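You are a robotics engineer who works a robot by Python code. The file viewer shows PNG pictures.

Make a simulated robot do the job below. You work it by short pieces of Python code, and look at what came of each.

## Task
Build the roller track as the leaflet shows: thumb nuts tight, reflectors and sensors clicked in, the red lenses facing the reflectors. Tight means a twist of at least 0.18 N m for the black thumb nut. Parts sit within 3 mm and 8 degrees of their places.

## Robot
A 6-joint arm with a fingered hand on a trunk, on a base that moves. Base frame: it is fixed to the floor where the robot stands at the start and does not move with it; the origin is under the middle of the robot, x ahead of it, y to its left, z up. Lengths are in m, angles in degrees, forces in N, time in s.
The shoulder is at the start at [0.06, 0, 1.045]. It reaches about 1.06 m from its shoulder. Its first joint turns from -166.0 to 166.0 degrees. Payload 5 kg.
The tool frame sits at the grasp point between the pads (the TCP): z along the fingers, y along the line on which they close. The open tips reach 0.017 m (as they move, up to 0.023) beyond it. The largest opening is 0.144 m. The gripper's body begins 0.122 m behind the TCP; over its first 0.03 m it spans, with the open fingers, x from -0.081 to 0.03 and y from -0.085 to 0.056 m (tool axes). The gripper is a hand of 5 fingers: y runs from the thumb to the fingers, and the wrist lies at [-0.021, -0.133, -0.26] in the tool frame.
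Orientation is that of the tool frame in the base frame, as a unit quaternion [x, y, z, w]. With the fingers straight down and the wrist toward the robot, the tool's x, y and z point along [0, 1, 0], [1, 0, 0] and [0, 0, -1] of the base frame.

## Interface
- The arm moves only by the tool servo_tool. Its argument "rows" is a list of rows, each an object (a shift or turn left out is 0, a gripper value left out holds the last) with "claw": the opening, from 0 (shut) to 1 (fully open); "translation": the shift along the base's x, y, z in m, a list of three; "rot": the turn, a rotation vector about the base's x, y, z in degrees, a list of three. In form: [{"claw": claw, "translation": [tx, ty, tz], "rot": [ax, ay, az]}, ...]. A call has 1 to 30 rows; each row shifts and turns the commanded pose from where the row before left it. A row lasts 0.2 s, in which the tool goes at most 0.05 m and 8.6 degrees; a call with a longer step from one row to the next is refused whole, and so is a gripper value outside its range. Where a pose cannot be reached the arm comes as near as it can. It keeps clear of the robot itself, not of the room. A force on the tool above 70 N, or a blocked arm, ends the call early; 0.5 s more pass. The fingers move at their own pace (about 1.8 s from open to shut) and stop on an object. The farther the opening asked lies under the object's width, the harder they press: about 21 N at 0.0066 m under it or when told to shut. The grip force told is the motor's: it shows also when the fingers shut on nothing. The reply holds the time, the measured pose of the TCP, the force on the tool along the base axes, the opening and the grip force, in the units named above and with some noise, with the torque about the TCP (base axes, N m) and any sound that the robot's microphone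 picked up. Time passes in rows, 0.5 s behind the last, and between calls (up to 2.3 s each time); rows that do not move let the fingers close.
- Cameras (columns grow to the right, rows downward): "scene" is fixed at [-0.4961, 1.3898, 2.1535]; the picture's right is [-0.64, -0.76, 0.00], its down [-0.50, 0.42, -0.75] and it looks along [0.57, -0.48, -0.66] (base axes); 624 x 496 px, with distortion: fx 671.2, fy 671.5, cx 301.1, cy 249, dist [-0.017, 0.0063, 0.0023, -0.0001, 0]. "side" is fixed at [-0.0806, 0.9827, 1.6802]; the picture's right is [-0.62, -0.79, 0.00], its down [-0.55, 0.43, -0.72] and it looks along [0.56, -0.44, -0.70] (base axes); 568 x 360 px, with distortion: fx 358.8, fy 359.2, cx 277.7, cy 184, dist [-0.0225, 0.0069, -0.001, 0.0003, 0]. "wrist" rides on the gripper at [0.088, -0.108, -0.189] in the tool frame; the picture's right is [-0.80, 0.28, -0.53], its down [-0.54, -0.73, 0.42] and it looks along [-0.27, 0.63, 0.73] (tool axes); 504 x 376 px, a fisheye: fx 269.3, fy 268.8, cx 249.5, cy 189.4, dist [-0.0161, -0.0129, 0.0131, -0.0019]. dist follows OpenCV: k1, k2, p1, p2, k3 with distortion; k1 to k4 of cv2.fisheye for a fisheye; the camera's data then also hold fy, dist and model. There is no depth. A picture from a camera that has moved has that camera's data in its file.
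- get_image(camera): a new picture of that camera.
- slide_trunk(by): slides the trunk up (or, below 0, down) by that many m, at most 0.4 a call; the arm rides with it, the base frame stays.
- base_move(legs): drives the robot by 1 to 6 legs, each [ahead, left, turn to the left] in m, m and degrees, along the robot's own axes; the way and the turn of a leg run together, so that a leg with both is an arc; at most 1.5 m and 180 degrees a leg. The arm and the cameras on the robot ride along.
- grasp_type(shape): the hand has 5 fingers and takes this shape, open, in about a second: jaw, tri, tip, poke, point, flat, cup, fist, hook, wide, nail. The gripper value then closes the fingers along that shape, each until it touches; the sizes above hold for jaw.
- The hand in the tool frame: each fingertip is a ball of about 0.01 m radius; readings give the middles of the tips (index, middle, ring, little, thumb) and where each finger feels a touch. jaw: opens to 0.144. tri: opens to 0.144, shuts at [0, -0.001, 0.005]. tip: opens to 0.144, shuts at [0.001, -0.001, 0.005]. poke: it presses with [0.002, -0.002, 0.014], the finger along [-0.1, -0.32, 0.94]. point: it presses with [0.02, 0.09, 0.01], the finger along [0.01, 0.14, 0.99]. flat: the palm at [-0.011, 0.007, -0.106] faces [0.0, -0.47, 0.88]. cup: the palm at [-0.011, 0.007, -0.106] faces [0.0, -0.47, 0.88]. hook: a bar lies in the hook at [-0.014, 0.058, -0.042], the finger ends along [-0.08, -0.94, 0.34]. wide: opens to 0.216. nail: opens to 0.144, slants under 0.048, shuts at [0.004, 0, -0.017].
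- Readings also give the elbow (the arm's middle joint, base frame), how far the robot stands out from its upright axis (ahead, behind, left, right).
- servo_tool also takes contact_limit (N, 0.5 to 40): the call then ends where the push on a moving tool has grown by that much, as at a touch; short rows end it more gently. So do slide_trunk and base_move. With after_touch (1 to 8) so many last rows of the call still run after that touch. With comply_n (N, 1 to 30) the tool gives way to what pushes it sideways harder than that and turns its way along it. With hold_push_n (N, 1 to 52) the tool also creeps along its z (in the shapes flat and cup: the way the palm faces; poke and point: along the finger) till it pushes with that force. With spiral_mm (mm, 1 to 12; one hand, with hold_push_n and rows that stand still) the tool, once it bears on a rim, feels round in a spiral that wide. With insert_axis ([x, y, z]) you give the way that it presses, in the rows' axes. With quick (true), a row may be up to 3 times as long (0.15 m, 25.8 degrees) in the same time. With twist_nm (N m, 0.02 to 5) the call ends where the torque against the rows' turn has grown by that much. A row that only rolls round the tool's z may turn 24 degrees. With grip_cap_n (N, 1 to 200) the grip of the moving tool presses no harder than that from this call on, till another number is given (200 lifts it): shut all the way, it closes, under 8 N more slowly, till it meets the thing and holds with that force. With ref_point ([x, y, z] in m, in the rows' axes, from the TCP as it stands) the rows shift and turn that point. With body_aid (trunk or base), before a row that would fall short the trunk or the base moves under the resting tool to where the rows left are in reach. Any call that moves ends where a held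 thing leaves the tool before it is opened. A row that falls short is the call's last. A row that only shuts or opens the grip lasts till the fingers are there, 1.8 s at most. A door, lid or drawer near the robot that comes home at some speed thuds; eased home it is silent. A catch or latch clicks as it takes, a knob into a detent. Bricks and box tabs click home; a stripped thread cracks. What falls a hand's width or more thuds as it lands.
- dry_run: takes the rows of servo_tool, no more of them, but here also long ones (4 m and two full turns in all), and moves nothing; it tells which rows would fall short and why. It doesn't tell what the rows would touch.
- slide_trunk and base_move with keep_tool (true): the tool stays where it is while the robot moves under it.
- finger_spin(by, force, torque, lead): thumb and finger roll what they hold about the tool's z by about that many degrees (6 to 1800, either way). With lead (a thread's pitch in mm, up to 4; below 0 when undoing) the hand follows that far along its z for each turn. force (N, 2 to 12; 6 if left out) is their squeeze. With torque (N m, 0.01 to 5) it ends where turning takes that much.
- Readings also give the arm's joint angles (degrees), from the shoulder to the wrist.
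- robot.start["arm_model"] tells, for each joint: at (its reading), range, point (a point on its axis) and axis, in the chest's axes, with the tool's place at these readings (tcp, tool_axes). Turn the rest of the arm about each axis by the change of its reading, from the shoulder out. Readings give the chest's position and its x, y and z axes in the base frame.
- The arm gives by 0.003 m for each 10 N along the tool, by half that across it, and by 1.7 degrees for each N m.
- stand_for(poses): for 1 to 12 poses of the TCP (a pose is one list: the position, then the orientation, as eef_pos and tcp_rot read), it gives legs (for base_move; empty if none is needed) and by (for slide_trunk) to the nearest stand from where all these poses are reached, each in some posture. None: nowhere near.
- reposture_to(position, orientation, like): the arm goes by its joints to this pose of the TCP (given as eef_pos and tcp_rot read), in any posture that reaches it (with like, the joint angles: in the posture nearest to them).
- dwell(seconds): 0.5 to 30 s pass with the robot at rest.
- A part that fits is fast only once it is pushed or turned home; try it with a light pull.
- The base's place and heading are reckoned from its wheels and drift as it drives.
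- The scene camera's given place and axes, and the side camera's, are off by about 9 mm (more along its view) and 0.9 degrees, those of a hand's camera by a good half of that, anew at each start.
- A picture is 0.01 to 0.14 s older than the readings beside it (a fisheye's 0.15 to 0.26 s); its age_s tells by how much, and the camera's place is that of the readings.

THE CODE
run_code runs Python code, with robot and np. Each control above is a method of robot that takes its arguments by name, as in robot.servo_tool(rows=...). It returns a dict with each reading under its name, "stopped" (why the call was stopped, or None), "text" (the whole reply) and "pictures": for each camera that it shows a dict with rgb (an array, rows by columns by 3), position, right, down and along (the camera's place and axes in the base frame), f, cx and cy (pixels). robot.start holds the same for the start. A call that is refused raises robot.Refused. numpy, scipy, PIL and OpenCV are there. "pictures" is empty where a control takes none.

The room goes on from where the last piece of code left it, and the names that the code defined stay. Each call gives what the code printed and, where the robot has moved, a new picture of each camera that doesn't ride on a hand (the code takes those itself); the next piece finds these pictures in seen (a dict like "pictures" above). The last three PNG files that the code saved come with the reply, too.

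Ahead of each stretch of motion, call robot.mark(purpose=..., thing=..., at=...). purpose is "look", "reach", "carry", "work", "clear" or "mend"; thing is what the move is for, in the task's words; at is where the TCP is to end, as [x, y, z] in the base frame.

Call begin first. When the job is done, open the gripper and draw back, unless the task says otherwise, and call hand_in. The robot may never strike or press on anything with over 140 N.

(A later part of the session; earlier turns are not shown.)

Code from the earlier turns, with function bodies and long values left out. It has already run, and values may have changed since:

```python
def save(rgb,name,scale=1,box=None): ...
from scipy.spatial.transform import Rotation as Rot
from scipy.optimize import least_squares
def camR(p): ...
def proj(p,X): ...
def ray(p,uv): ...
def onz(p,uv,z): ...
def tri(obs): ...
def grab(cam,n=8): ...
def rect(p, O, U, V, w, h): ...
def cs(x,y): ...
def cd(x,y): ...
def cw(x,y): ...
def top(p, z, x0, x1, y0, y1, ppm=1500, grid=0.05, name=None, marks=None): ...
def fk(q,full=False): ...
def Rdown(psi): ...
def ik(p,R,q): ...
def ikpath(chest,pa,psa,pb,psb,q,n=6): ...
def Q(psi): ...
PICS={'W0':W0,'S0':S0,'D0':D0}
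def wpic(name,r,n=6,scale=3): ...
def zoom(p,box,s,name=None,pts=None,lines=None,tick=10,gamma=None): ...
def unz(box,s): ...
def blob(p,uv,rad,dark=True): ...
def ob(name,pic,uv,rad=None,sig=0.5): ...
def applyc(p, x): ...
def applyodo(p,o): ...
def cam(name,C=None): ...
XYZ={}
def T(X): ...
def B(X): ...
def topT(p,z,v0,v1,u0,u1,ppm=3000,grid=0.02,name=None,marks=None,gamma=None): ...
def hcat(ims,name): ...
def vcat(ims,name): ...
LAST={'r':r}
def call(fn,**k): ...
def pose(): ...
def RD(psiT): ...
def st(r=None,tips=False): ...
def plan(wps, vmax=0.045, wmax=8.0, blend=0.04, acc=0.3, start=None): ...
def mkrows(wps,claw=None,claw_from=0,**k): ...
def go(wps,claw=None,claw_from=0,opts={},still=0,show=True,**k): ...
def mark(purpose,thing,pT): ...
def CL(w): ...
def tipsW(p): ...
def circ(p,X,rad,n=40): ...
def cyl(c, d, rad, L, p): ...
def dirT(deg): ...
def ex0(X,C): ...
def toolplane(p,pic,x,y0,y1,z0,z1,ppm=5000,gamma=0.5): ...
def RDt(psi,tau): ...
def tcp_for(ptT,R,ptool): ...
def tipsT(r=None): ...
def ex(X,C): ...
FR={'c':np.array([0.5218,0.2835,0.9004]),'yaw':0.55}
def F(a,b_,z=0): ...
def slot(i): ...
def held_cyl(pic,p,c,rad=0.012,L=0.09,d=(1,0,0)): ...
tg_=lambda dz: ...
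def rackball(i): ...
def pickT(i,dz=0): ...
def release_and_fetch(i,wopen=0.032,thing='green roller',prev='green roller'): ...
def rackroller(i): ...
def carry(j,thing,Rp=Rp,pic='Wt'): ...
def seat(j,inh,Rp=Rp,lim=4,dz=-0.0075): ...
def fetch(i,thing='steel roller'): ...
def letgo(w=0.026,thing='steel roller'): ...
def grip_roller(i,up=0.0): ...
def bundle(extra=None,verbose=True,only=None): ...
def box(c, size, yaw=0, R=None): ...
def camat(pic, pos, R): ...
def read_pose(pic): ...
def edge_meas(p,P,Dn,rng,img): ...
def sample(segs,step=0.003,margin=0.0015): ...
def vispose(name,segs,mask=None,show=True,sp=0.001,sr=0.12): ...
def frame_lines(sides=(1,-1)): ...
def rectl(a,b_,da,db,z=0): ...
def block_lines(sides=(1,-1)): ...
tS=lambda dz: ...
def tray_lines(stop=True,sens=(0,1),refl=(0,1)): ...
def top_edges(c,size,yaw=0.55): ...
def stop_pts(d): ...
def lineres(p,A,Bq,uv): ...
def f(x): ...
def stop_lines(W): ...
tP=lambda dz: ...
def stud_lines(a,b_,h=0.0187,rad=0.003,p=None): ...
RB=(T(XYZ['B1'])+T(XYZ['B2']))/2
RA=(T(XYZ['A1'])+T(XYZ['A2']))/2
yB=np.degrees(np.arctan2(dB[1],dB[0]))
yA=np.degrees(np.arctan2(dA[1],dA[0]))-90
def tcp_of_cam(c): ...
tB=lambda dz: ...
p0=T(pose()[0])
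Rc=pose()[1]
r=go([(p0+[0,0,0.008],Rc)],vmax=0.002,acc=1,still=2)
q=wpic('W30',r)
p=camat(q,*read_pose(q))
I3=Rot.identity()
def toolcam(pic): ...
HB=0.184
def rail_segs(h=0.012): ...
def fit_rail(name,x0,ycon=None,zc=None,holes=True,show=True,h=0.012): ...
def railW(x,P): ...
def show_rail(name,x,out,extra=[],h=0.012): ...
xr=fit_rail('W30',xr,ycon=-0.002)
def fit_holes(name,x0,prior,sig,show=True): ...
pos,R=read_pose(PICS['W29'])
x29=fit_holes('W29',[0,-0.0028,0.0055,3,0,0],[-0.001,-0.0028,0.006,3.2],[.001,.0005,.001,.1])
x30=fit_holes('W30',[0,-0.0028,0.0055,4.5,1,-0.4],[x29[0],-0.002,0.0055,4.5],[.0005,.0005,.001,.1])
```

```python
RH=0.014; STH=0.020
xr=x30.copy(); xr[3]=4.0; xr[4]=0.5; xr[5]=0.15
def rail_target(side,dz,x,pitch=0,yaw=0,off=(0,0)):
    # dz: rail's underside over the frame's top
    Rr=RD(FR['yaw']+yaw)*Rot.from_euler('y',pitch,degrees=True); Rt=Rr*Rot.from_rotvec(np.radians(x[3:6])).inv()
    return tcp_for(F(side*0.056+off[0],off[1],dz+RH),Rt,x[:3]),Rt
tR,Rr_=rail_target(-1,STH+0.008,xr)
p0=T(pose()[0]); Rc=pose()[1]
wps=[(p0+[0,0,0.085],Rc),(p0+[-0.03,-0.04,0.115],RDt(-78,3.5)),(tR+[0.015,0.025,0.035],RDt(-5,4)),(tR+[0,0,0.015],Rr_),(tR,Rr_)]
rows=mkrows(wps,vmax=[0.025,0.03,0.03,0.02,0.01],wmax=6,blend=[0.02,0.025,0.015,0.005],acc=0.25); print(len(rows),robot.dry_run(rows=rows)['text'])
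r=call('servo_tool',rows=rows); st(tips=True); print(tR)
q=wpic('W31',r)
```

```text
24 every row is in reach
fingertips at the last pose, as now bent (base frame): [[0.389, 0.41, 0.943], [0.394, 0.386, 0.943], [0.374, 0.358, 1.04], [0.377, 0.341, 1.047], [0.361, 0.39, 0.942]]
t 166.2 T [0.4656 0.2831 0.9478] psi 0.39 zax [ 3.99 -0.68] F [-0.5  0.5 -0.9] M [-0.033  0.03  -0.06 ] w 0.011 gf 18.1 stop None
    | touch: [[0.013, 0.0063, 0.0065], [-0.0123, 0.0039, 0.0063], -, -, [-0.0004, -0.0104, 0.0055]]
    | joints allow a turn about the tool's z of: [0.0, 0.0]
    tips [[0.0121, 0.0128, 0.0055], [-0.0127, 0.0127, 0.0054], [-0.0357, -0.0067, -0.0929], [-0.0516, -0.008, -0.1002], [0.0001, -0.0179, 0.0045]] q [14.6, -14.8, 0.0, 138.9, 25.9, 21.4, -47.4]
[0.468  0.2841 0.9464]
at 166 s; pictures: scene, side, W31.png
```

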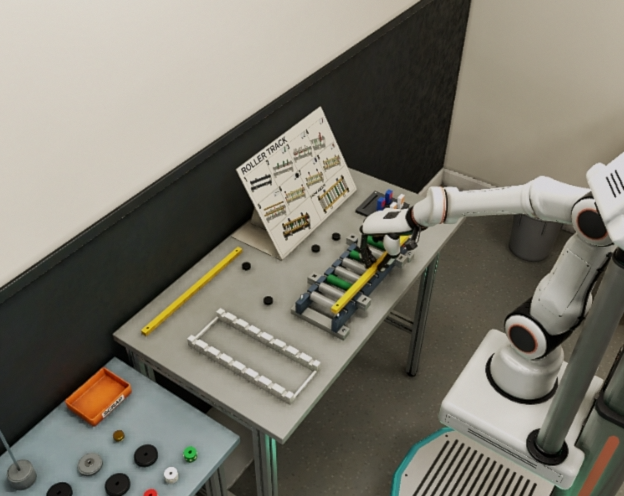

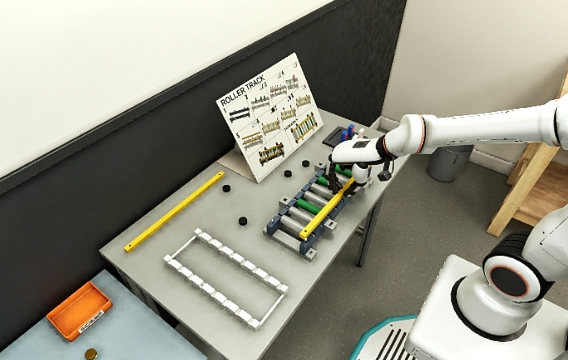

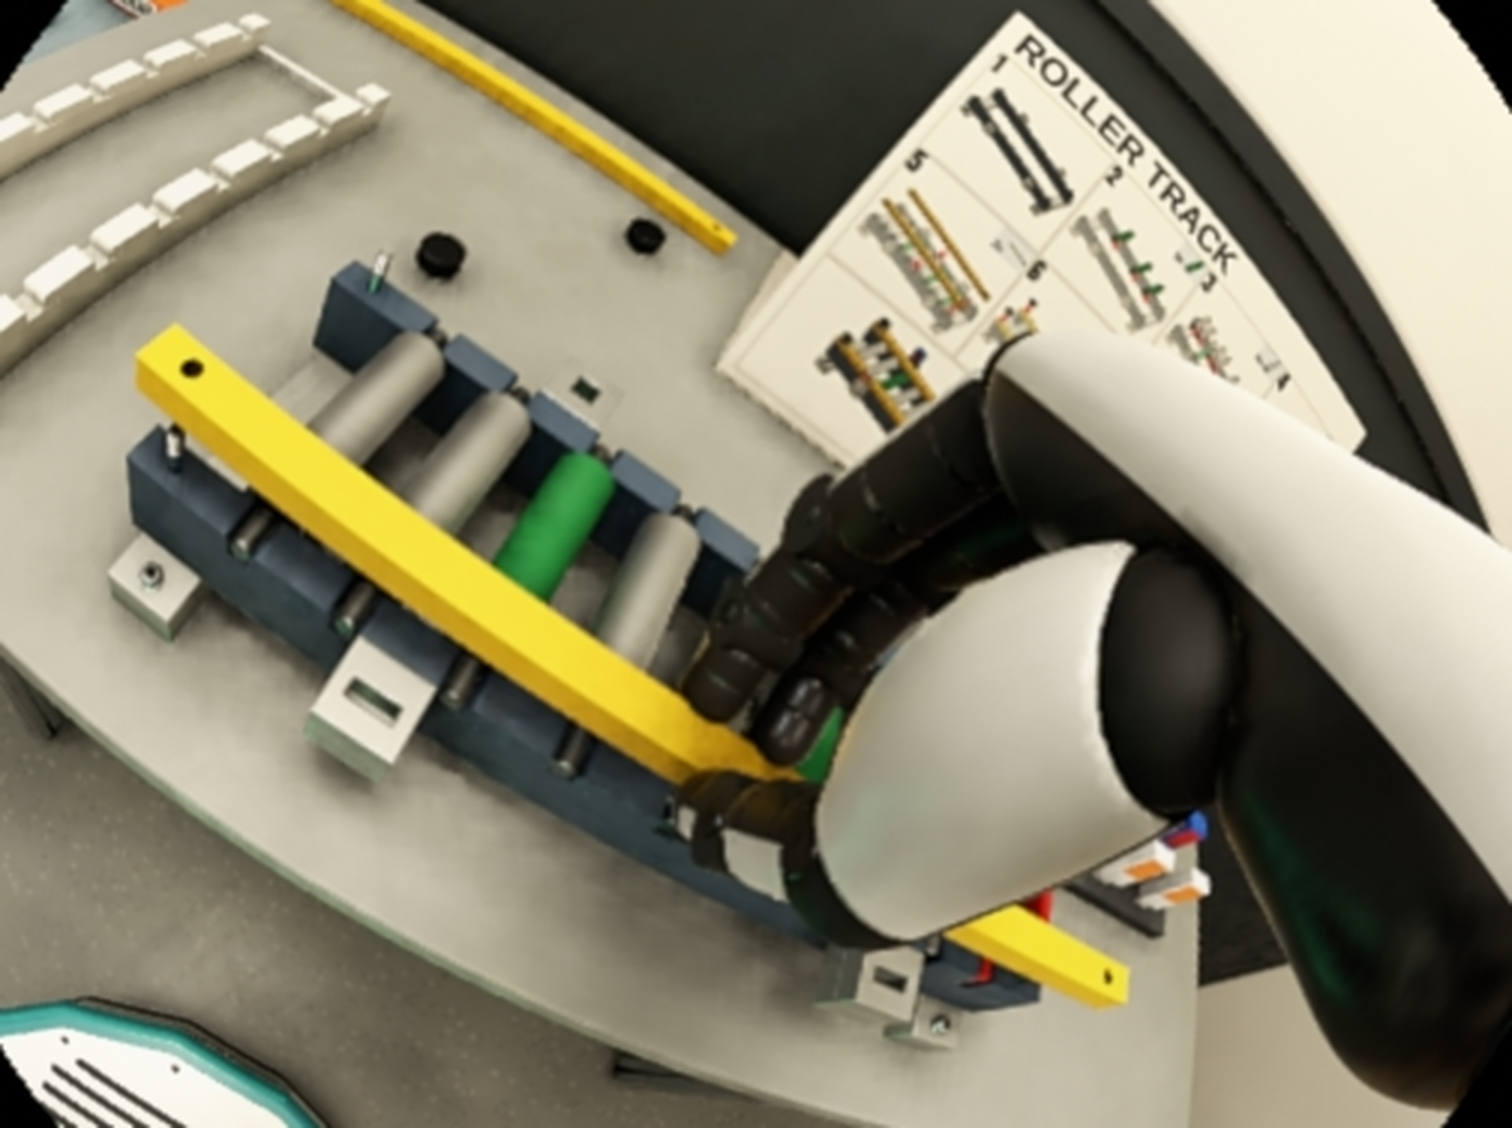

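```python
def near_lines():
    L=[]
    L+=[B([F(-0.064,0.2),F(-0.048,0.2)]),B([F(-0.064,0.2),F(-0.064,0.157)]),B([F(-0.064,0.2),F(-0.064,0.2,-0.038)])]
    L+=[rectl(-0.078,0.09,0.014,0.014),B([F(-0.064,-0.096),F(-0.092,-0.096),F(-0.092,-0.124),F(-0.066,-0.124)])]
    L+=[B([F(-0.064,-0.2),F(-0.056,-0.2)]),B([F(-0.064,-0.2),F(-0.064,-0.2,-0.03)])]
    return L
def far_lines(n=5): return frame_lines((1,))[:n]+[rectl(0.079,0.09,0.0054,0.0054)]
p,pos,R=vispose('W31',near_lines()+far_lines())
PICS['S31']=grab('scene',16);PICS['D31']=grab('side',16)
x31=fit_holes('W31',[-0.0012,-0.0018,0.005,4,1,0.6],[-0.0012,-0.0022,0.0052,4.0],[.0005,.0005,.001,.1])
def holesW(x,pos,R,z=0): return T(pos+R.apply(railW(x,[[HB,0,z],[-HB,0,z]])))
print(holesW(x31,pos,R,RH)-np.array([F(-0.056,HB,STH),F(-0.056,-HB,STH)]))
L=near_lines()+far_lines()+stud_lines(-0.056,HB,STH,p=p)+stud_lines(-0.056,-HB,STH,p=p)+stud_lines(0.056,HB,STH,p=p)+[pos+R.apply(railW(x31,s)) for s in rail_segs(RH)]
zoom(p,(25,70,215,270),7,'a.png',lines=L,gamma=0.75); zoom(p,(265,280,395,360),11,'b.png',lines=L,gamma=0.75)
hw=B(holesW(x31,pos,R))
hcat([zoom(cam('S31'),(320,290,360,330),20,pts=hw,lines=stud_lines(-0.056,HB,STH,p=cam('S31'))),zoom(cam('D31'),(288,218,328,258),20,pts=hw,lines=stud_lines(-0.056,HB,STH,p=cam('D31')))],'c.png')
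```

```text
W31 n 236 med 0.14 shift mm [ 1.27 -1.02  1.28] deg [0.02 0.12 0.2 ] TCP [0.467  0.2823 0.949 ]
W31 rail pos mm [-1.02 -2.61  4.88] rot [4.   0.54 1.68] sd [0.46 0.22 0.32 0.1  0.19 0.12] res [ 0.2  0.  -0.1 -0.2  0.4 -0.8 -0.3 -0. ] [ 63.5083 122.4228 368.8431 325.3382]
[[ 0.0036 -0.0017  0.0105]
 [-0.0074 -0.0016  0.0109]]
at 166 s; pictures: a.png, b.png, c.png
```

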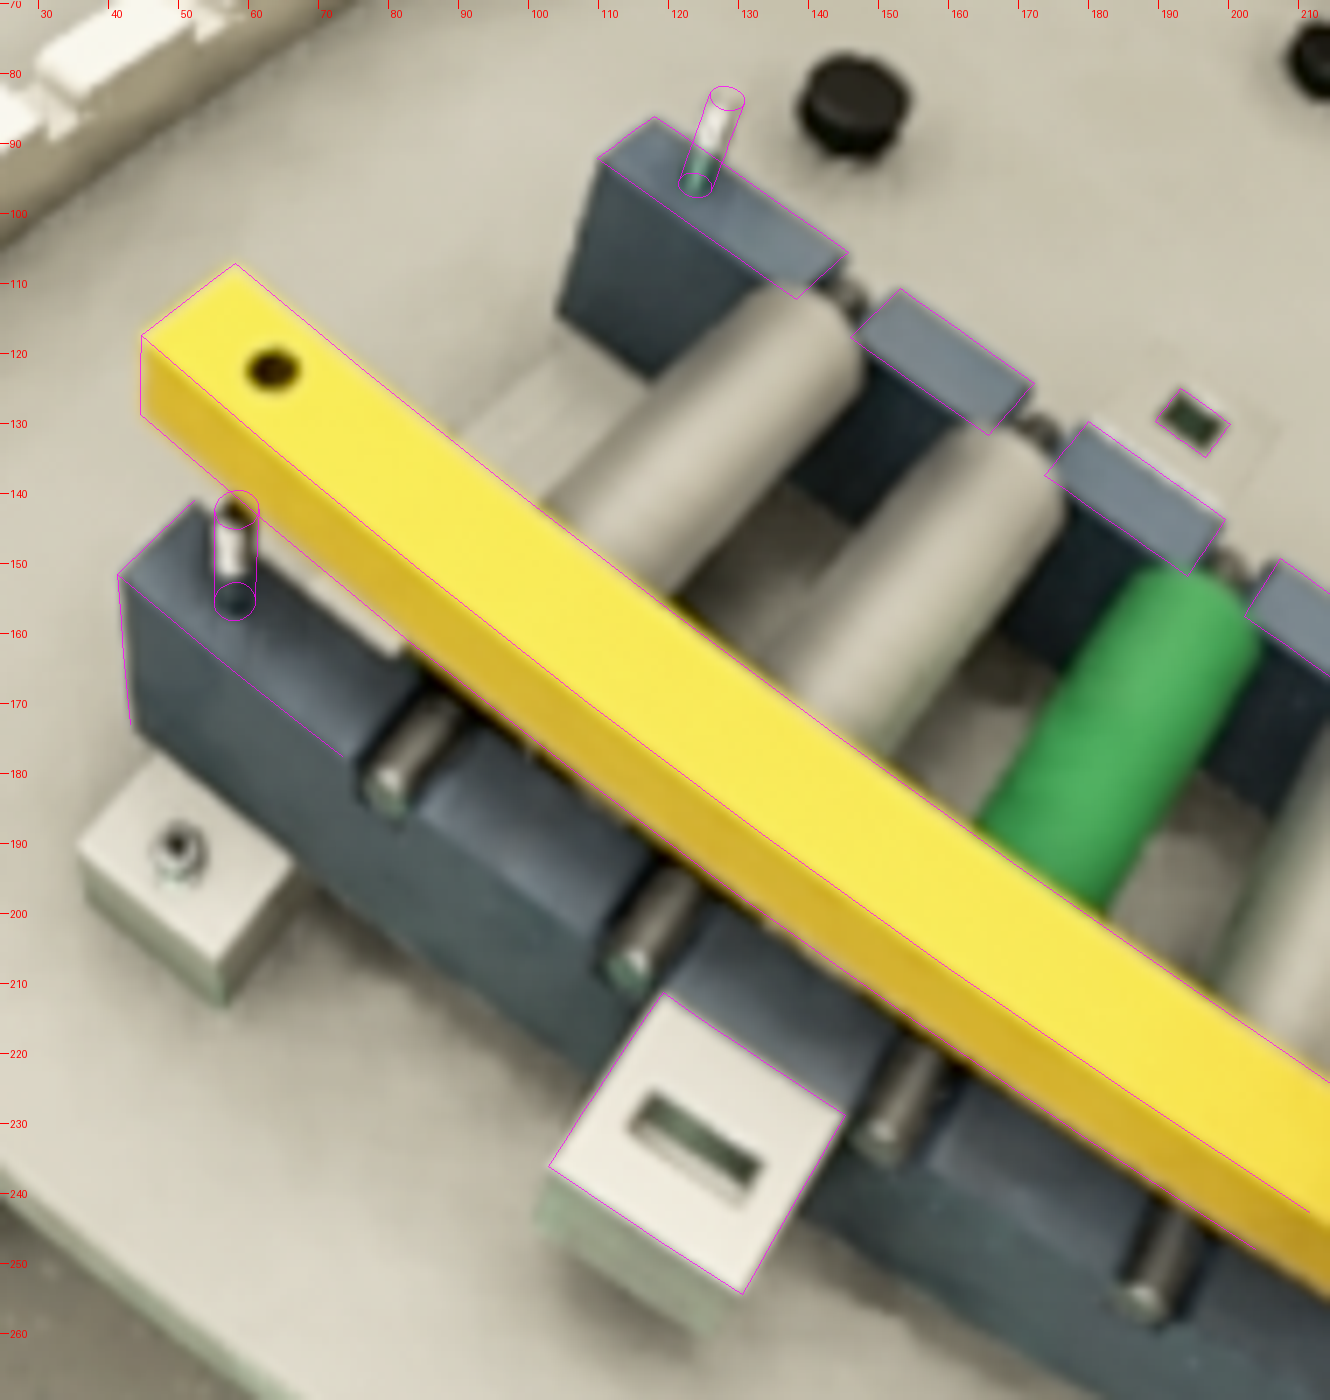

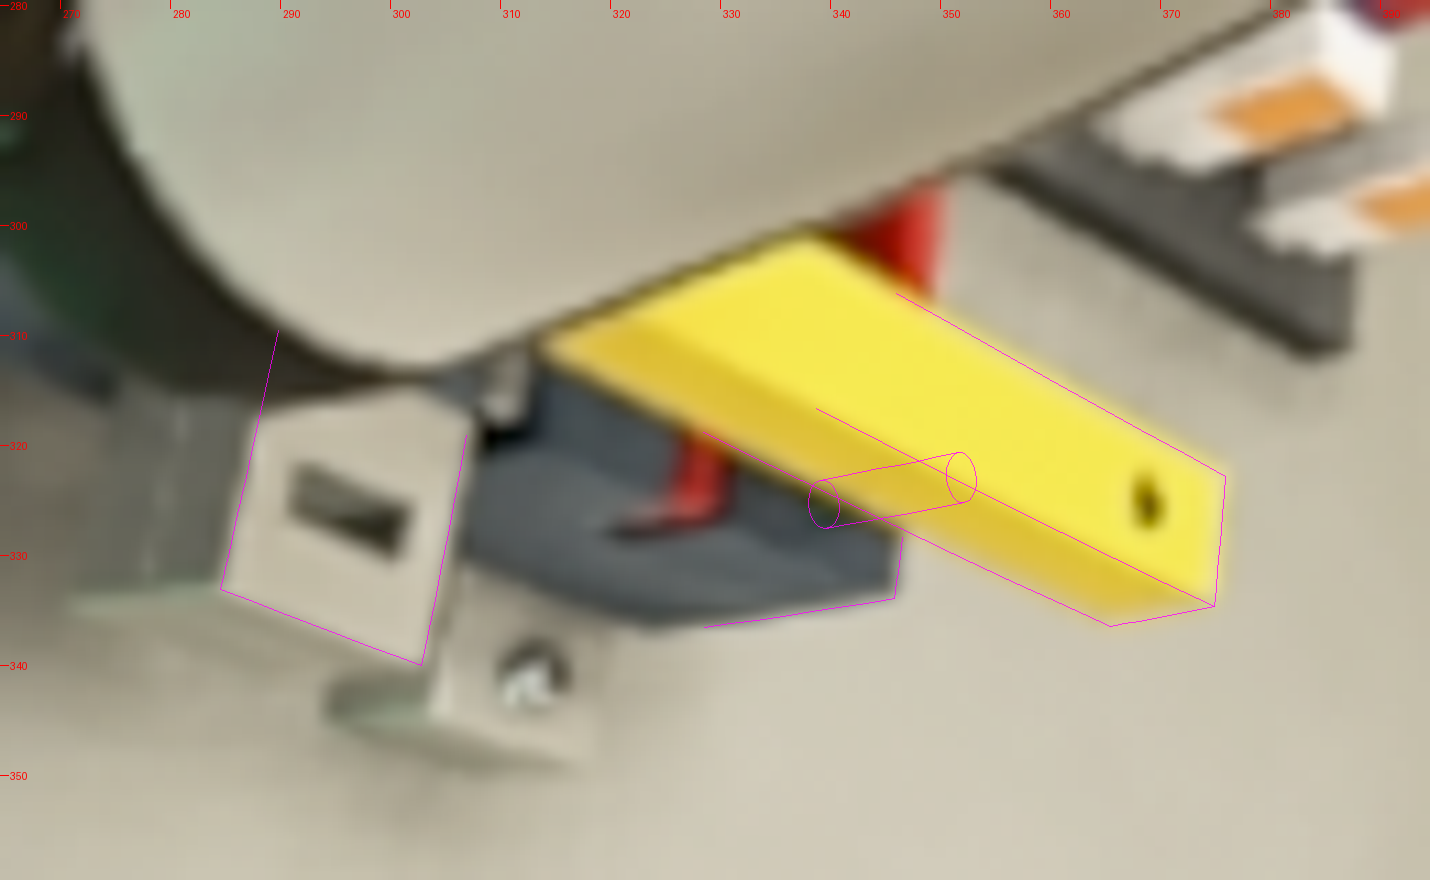

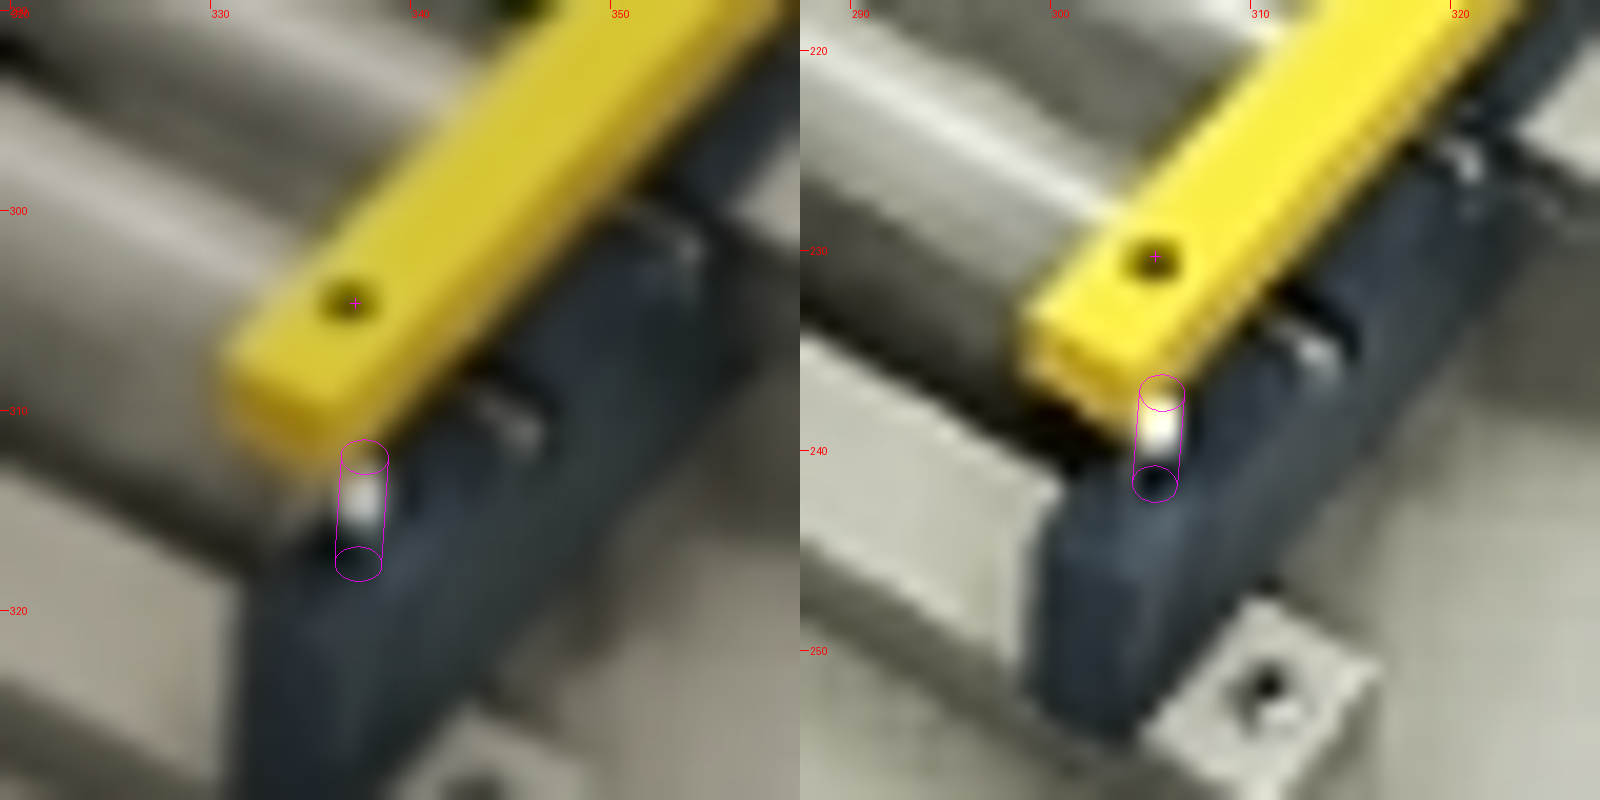

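```python
tR,Rr_=rail_target(-1,STH+0.003,x31)
r=go([(tR+[0,0,0.003],Rr_),(tR,Rr_)],vmax=0.003,wmax=1,acc=0.7,blend=0.001,start=(pos,R)); print(r['fingertips'],r['joint angles'])
def rail_check(name,side,xprev,segs,prior_x=-0.0011,pics=True):
    q=wpic(name,LAST['r']); p,pos,R=vispose(name,segs)
    x=fit_holes(name,xprev,[prior_x,xprev[1],xprev[2],xprev[3]],[.0005,.0005,.0007,.1])
    e=holesW(x,pos,R,RH)-np.array([F(side*0.056,HB,STH),F(side*0.056,-HB,STH)]); print('hole bottom - stud top (mm)',np.round(e*1000,1).tolist())
    PICS['St']=grab('scene',12);PICS['Dt']=grab('side',12); hw=B(holesW(x,pos,R))
    for n in ('St','Dt'):
        c=cam(n); u=proj(c,hw); print(n,'seen-predicted px',[np.round(blob(c,u[k],2.3)-u[k],2).tolist() for k in (0,1)])
    L=segs+stud_lines(side*0.056,HB,STH,p=p)+stud_lines(side*0.056,-HB,STH,p=p)+[pos+R.apply(railW(x,s)) for s in rail_segs(RH)]
    u1,u2=proj(p,pos+R.apply(railW(x,[[0.172,0,0.014],[-0.16,0,0.018]]))).astype(int)
    hcat([zoom(p,(u1[0]-32,u1[1]-32,u1[0]+33,u1[1]+38),12,lines=L,gamma=.75),zoom(p,(u2[0]-32,u2[1]-32,u2[0]+33,u2[1]+38),12,lines=L,gamma=.75)],name+'.png')
    return x,pos,R,e
x32,pos,R,e=rail_check('W32',-1,x31,near_lines()+far_lines())
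```

```text
t 167.5 T [0.4689 0.2849 0.9409] psi 2.36 zax [ 4.19 -0.46] F [-0.3 -0.2  0.3] M [-0.012  0.034  0.03 ] w 0.011 gf 18.2 stop None
    | touch: [[0.0134, 0.0058, 0.0054], [-0.0116, 0.0044, 0.0055], -, -, [-0.0005, -0.0108, 0.0047]]
    | joints allow a turn about the tool's z of: [0.0, 0.0]
[[0.0121, 0.0128, 0.0055], [-0.0127, 0.0127, 0.0054], [-0.0357, -0.0067, -0.0929], [-0.0516, -0.008, -0.1002], [0.0001, -0.0179, 0.0045]] [15.1, -13.4, 0.0, 139.0, 32.8, 21.0, -55.8]
W32 n 217 med 0.12 shift mm [ 0.1  -1.06  0.13] deg [0.01 0.13 0.1 ] TCP [0.4691 0.284  0.9399]
W32 rail pos mm [-1.07 -2.69  4.87] rot [4.   0.57 1.69] sd [0.45 0.21 0.3  0.1  0.18 0.12] res [ 0.   0.  -0.  -0.   0.1 -0.2 -0.  -0. ] [ 63.5344 122.435  368.7978 325.3892]
hole bottom - stud top (mm) [[-0.2, -0.0, 1.9], [0.6, -0.0, 1.3]]
St seen-predicted px [[-0.33, 0.19], [0.65, 3.3]]
Dt seen-predicted px [[-0.29, 0.07], [-0.07, 4.78]]
at 168 s; pictures: scene, side, W32.png
```

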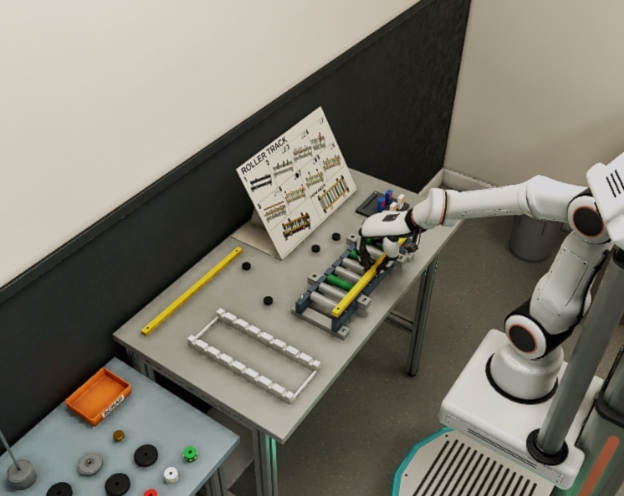

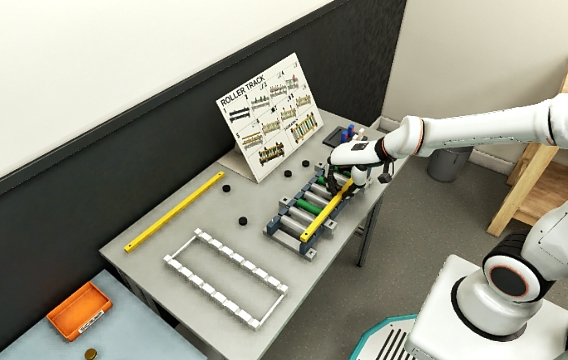

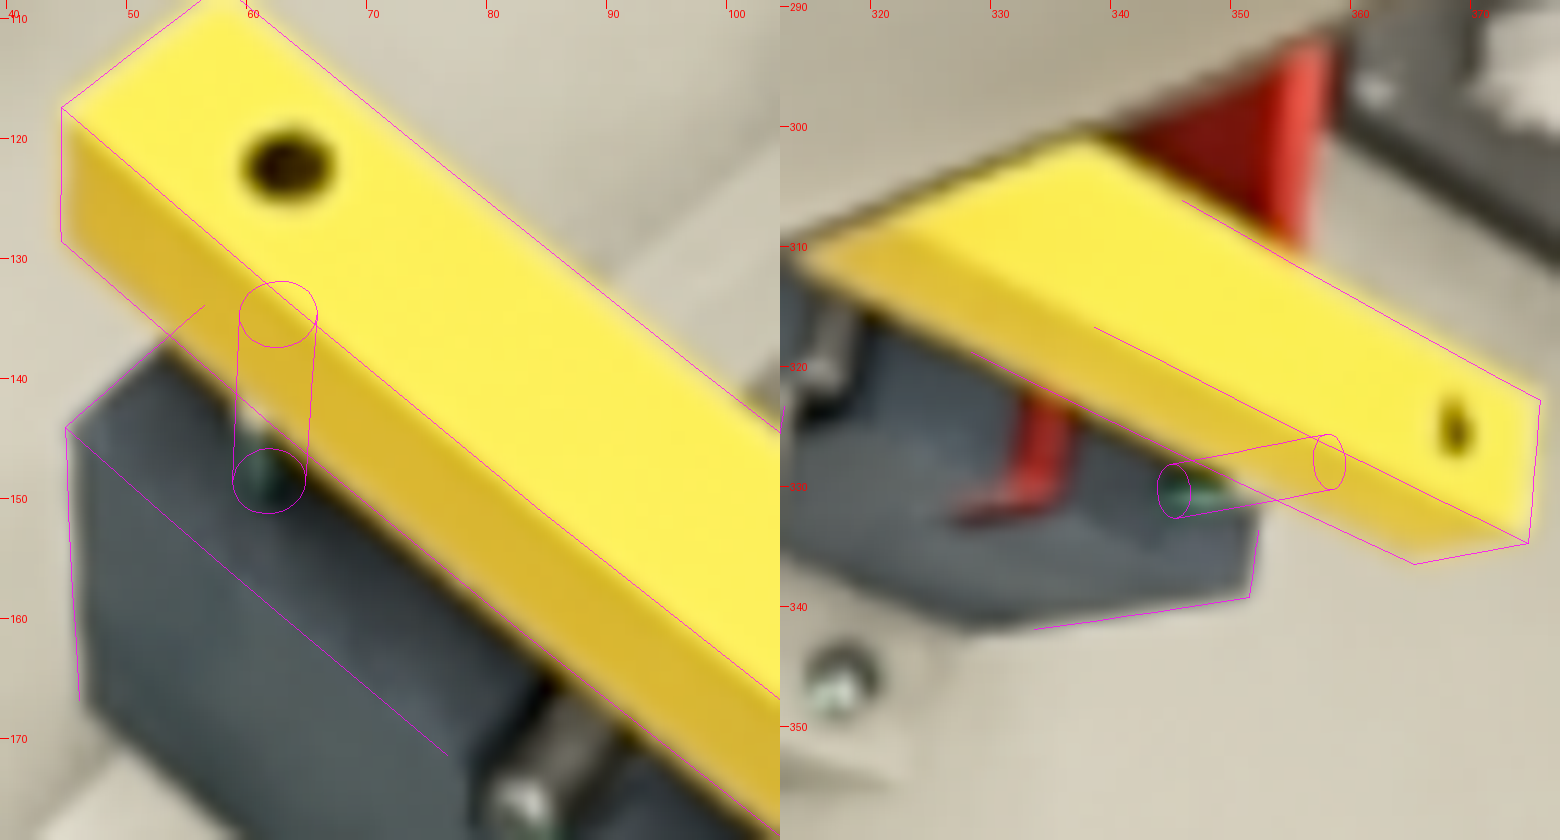

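```python
mark('carry','yellow rail',T(pos)-[0,0,0.015])
r=go([(T(pos)+[-0.0002,0,-0.013],R)],vmax=0.0015,acc=1,start=(pos,R),opts=dict(contact_limit=2.5)); print(r['fingertips'])
x33,pos,R,e=rail_check('W33',-1,x32,near_lines()+far_lines())
```

```text
t 169.8 T [0.4683 0.2841 0.927 ] psi 2.36 zax [ 4.19 -0.46] F [ 0.5  0.9 -0.1] M [-0.012 -0.007  0.02 ] w 0.0108 gf 17.9 stop None
    | touch: [[0.0122, 0.0065, 0.0047], [-0.0115, 0.0046, 0.0055], -, -, [0.0005, -0.0107, 0.0047]]
    | joints allow a turn about the tool's z of: [0.0, -110.0]
[[0.0121, 0.0128, 0.0055], [-0.0119, 0.0126, 0.005], [-0.0357, -0.0067, -0.0929], [-0.0516, -0.008, -0.1002], [-0.0004, -0.0193, 0.0039]]
W33 n 219 med 0.23 shift mm [0.8  0.44 0.28] deg [0.02 0.   0.12] TCP [0.4684 0.2848 0.9273]
W33 rail pos mm [-0.87 -3.17  4.58] rot [ 4.   -0.19  1.92] sd [0.45 0.21 0.3  0.1  0.18 0.11] res [ 0.3  0.1 -0.1 -0.3  0.5 -1.  -0.4 -0. ] [ 63.4742 123.8206 370.4953 326.0237]
hole bottom - stud top (mm) [[-0.7, 0.7, -13.1], [-1.2, 0.8, -8.5]]
St seen-predicted px [[-0.33, 0.01], [3.7, -1.55]]
Dt seen-predicted px [[-0.76, -0.34], [0.55, 4.85]]
at 170 s; pictures: scene, side, W33.png
```

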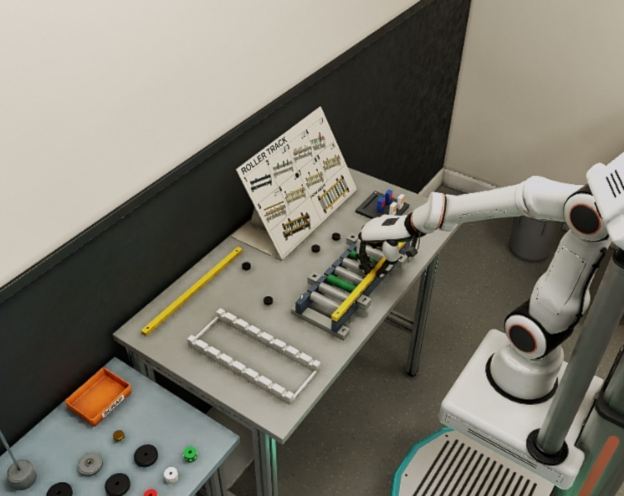

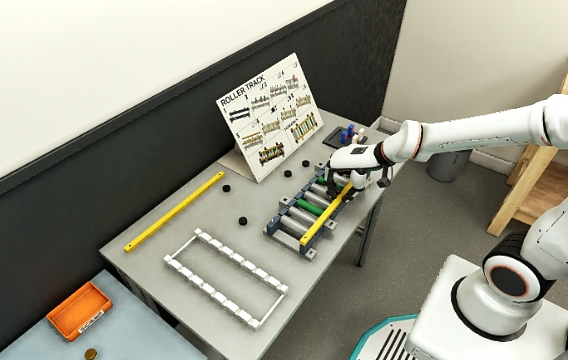

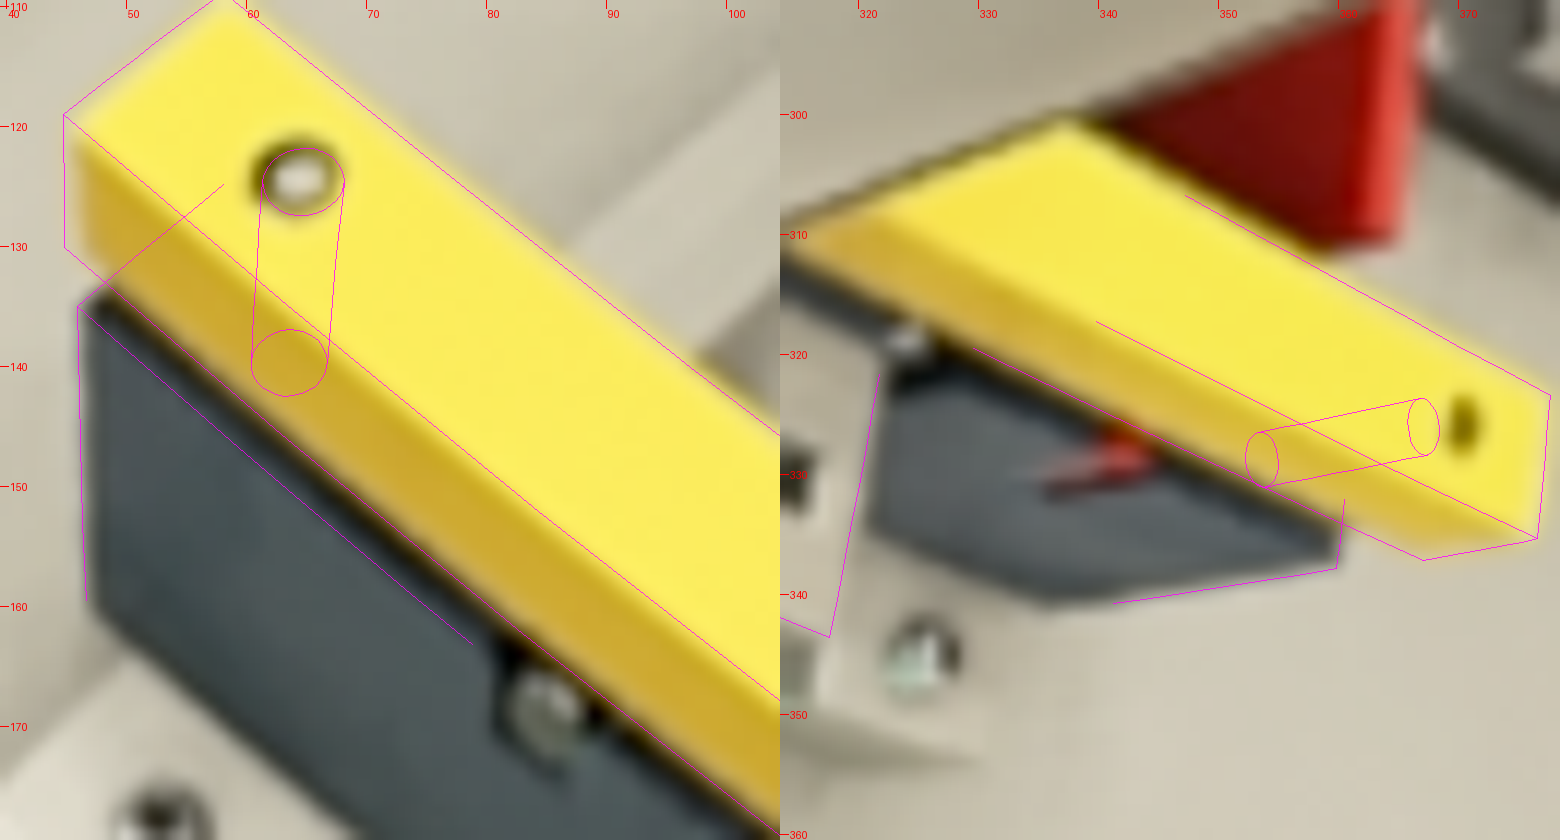

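```python
r=go([(T(pos)+[0,-0.0003,-0.011],R)],vmax=0.002,acc=1,start=(pos,R),opts=dict(contact_limit=5)); print(r['fingertips'])
mark('clear','yellow rail',T(pose()[0])+[0,0,0.03])
r=call('servo_tool',rows=[{'claw':CL(0.024)}]); st()
q=wpic('W34',r); p,pos,R=vispose('W34',near_lines()[2:]+far_lines())
def seated_rail(side): return box(F(side*0.056,0,RH/2),[0.016,0.4,RH],FR['yaw'])
L=seated_rail(-1)+stud_lines(-0.056,HB,STH,p=p)+stud_lines(-0.056,-HB,STH,p=p)
u1,u2=proj(p,B([F(-0.056,0.172,0.005),F(-0.056,-0.17,0.0)])).astype(int)
hcat([zoom(p,(u1[0]-32,u1[1]-32,u1[0]+33,u1[1]+38),12,lines=L,gamma=.75),zoom(p,(u2[0]-32,u2[1]-32,u2[0]+33,u2[1]+38),12,lines=L,gamma=.75)],'W34.png')
```

```text
t 171.6 T [0.4678 0.2828 0.9209] psi 2.36 zax [ 4.2 -0.3] F [ 0.6 -0.2  0.9] M [ 0.004 -0.022  0.02 ] w 0.0105 gf 17.9 stop stopped in row 6: the force on the tool changed by as much as was asked; the commanded pose now lies on the row's line, as far along as the tool got
    | touch: [[0.0125, 0.0051, 0.0047], [-0.0115, 0.0046, 0.0053], -, -, [-0.0002, -0.0108, 0.0054]]
    | joints allow a turn about the tool's z of: [0.0, -110.0]
    | stopped in row 6: the force on the tool changed by as much as was asked; the commanded pose now lies on the row's line, as far along as the tool got
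[[0.0121, 0.0128, 0.0055], [-0.012, 0.0124, 0.0038], [-0.0357, -0.0067, -0.0929], [-0.0516, -0.008, -0.1002], [-0.0004, -0.0193, 0.0039]]
t 173.1 T [0.4676 0.2825 0.9213] psi 2.27 zax [ 4.11 -0.38] F [-0.9 -0.1  2.6] M [-0.052 -0.038 -0.02 ] w 0.0278 gf 0.1 stop None
    | mean force: [-0.09, -0.05, 0.96]
    | touch: [-, [-0.0114, 0.0208, 0.0157], -, -, -]
    | joints allow a turn about the tool's z of: [0.0, -110.0]
W34 n 204 med 0.16 shift mm [0.64 0.13 0.09] deg [0.03 0.07 0.17] TCP [0.4683 0.2839 0.9209]
at 173 s; pictures: scene, side, W34.png
```

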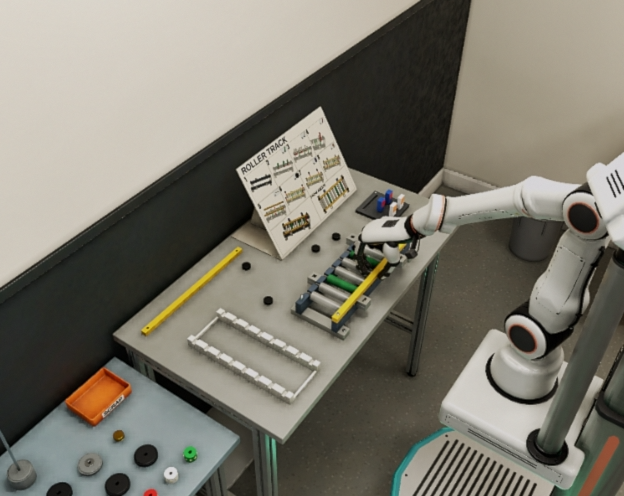

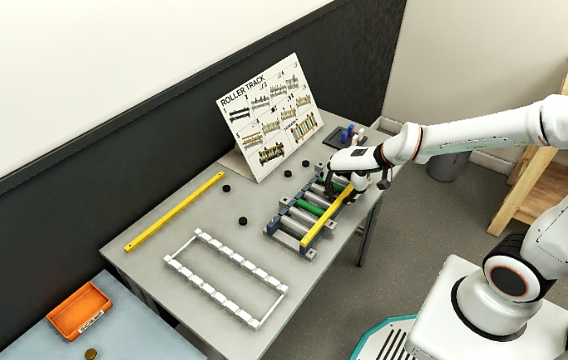

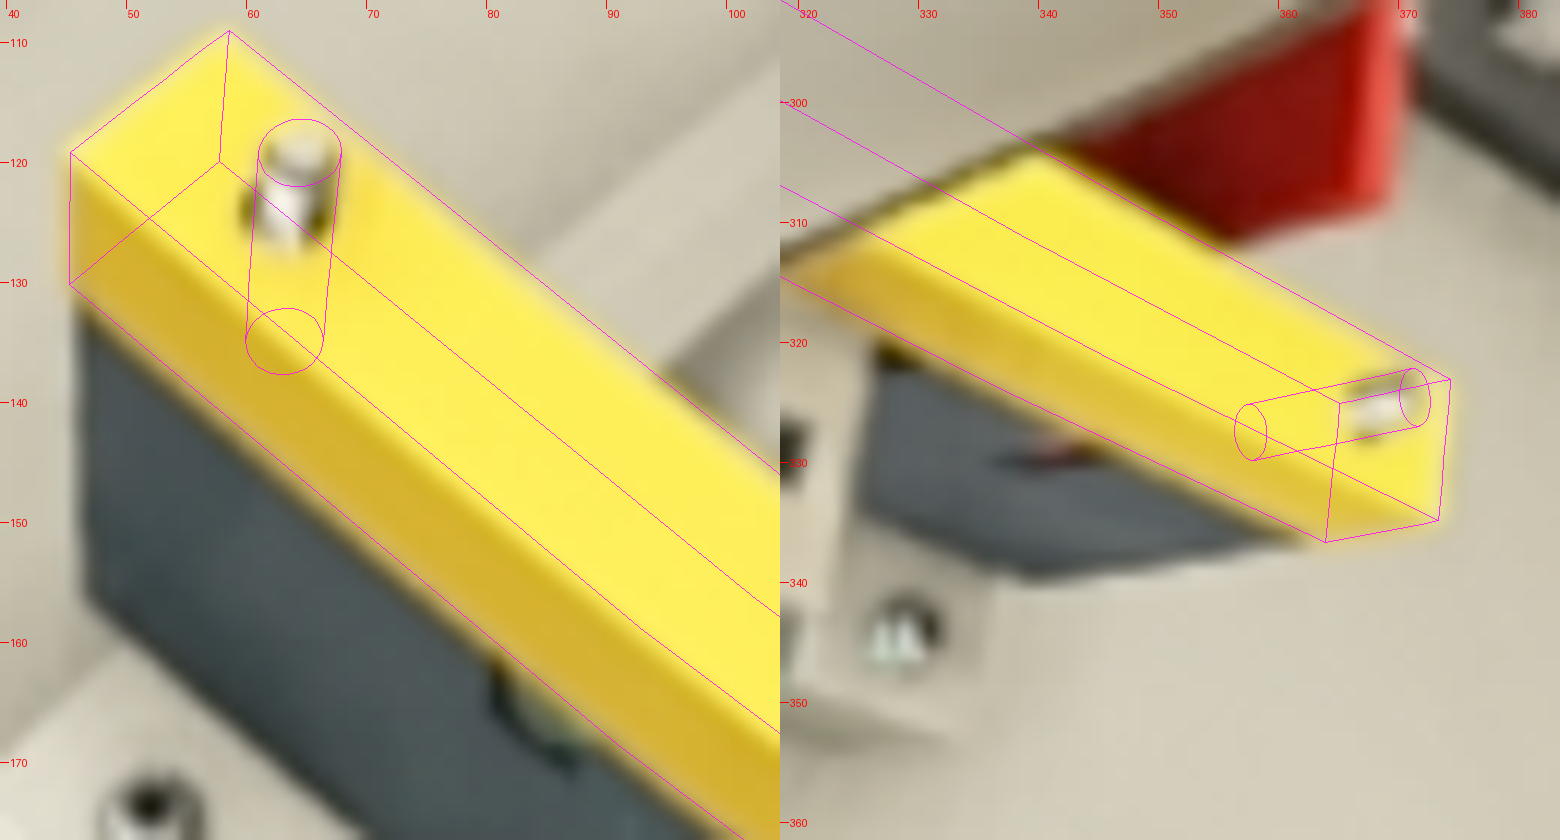

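```python
p0=T(pose()[0]); Rc=pose()[1]
RrA=RDt(yA,3.5)
tA=lambda dz: tcp_for(RA+[0,0,dz],RrA,[0,-0.0012,0.005])
mark('reach','yellow rail',tA(0))
wps=[(p0+[0,0,0.035],Rc),(np.array([0.64,0.49,0.975]),RrA),(tA(0.065)+[-0.015,-0.003,0],RrA),(tA(0.020),RrA)]
rows=mkrows(wps,vmax=[0.015,0.045,0.045,0.02],blend=[0.012,0.08,0.03]); rows[4]['claw']=CL(0.036); rows[8]['claw']=CL(0.026)
d=robot.dry_run(rows=rows)['text']; print(d)
if d.startswith('every'):
    r=call('servo_tool',rows=rows); st(tips=True); print(tA(0.02))
    q=wpic('W35',r); p=camat(q,*read_pose(q))
    zoom(p,(40,80,440,376),4,'a.png',lines=box(RA-[0,0,0.007],[0.016,0.4,0.014],yA),pts=[XYZ['A1'],XYZ['A2'],XYZ['nut3'],XYZ['nut4']])
```

```text
every row is in reach
fingertips at the last pose, as now bent (base frame): [[0.719, 0.789, 0.872], [0.728, 0.766, 0.873], [0.696, 0.733, 0.959], [0.698, 0.717, 0.966], [0.678, 0.765, 0.871]]
t 177.5 T [0.8763 0.5629 0.8774] psi 0.04 zax [3.44 0.04] F [-0.   0.3 -1.1] M [ 0.017 -0.015  0.01 ] w 0.0266 gf 0.0 stop None
    | joints allow a turn about the tool's z of: [30.0, -30.0]
    tips [[0.0116, 0.0232, 0.0055], [-0.0121, 0.0234, 0.0053], [-0.0354, -0.0095, -0.0788], [-0.0511, -0.0107, -0.0873], [-0.0008, -0.0253, 0.0032]] q [-15.9, 60.8, 0.0, 41.9, -27.8, 45.2, 12.9]
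[0.8745 0.5619 0.878 ]
at 178 s; pictures: scene, side, W35.png, a.png
```

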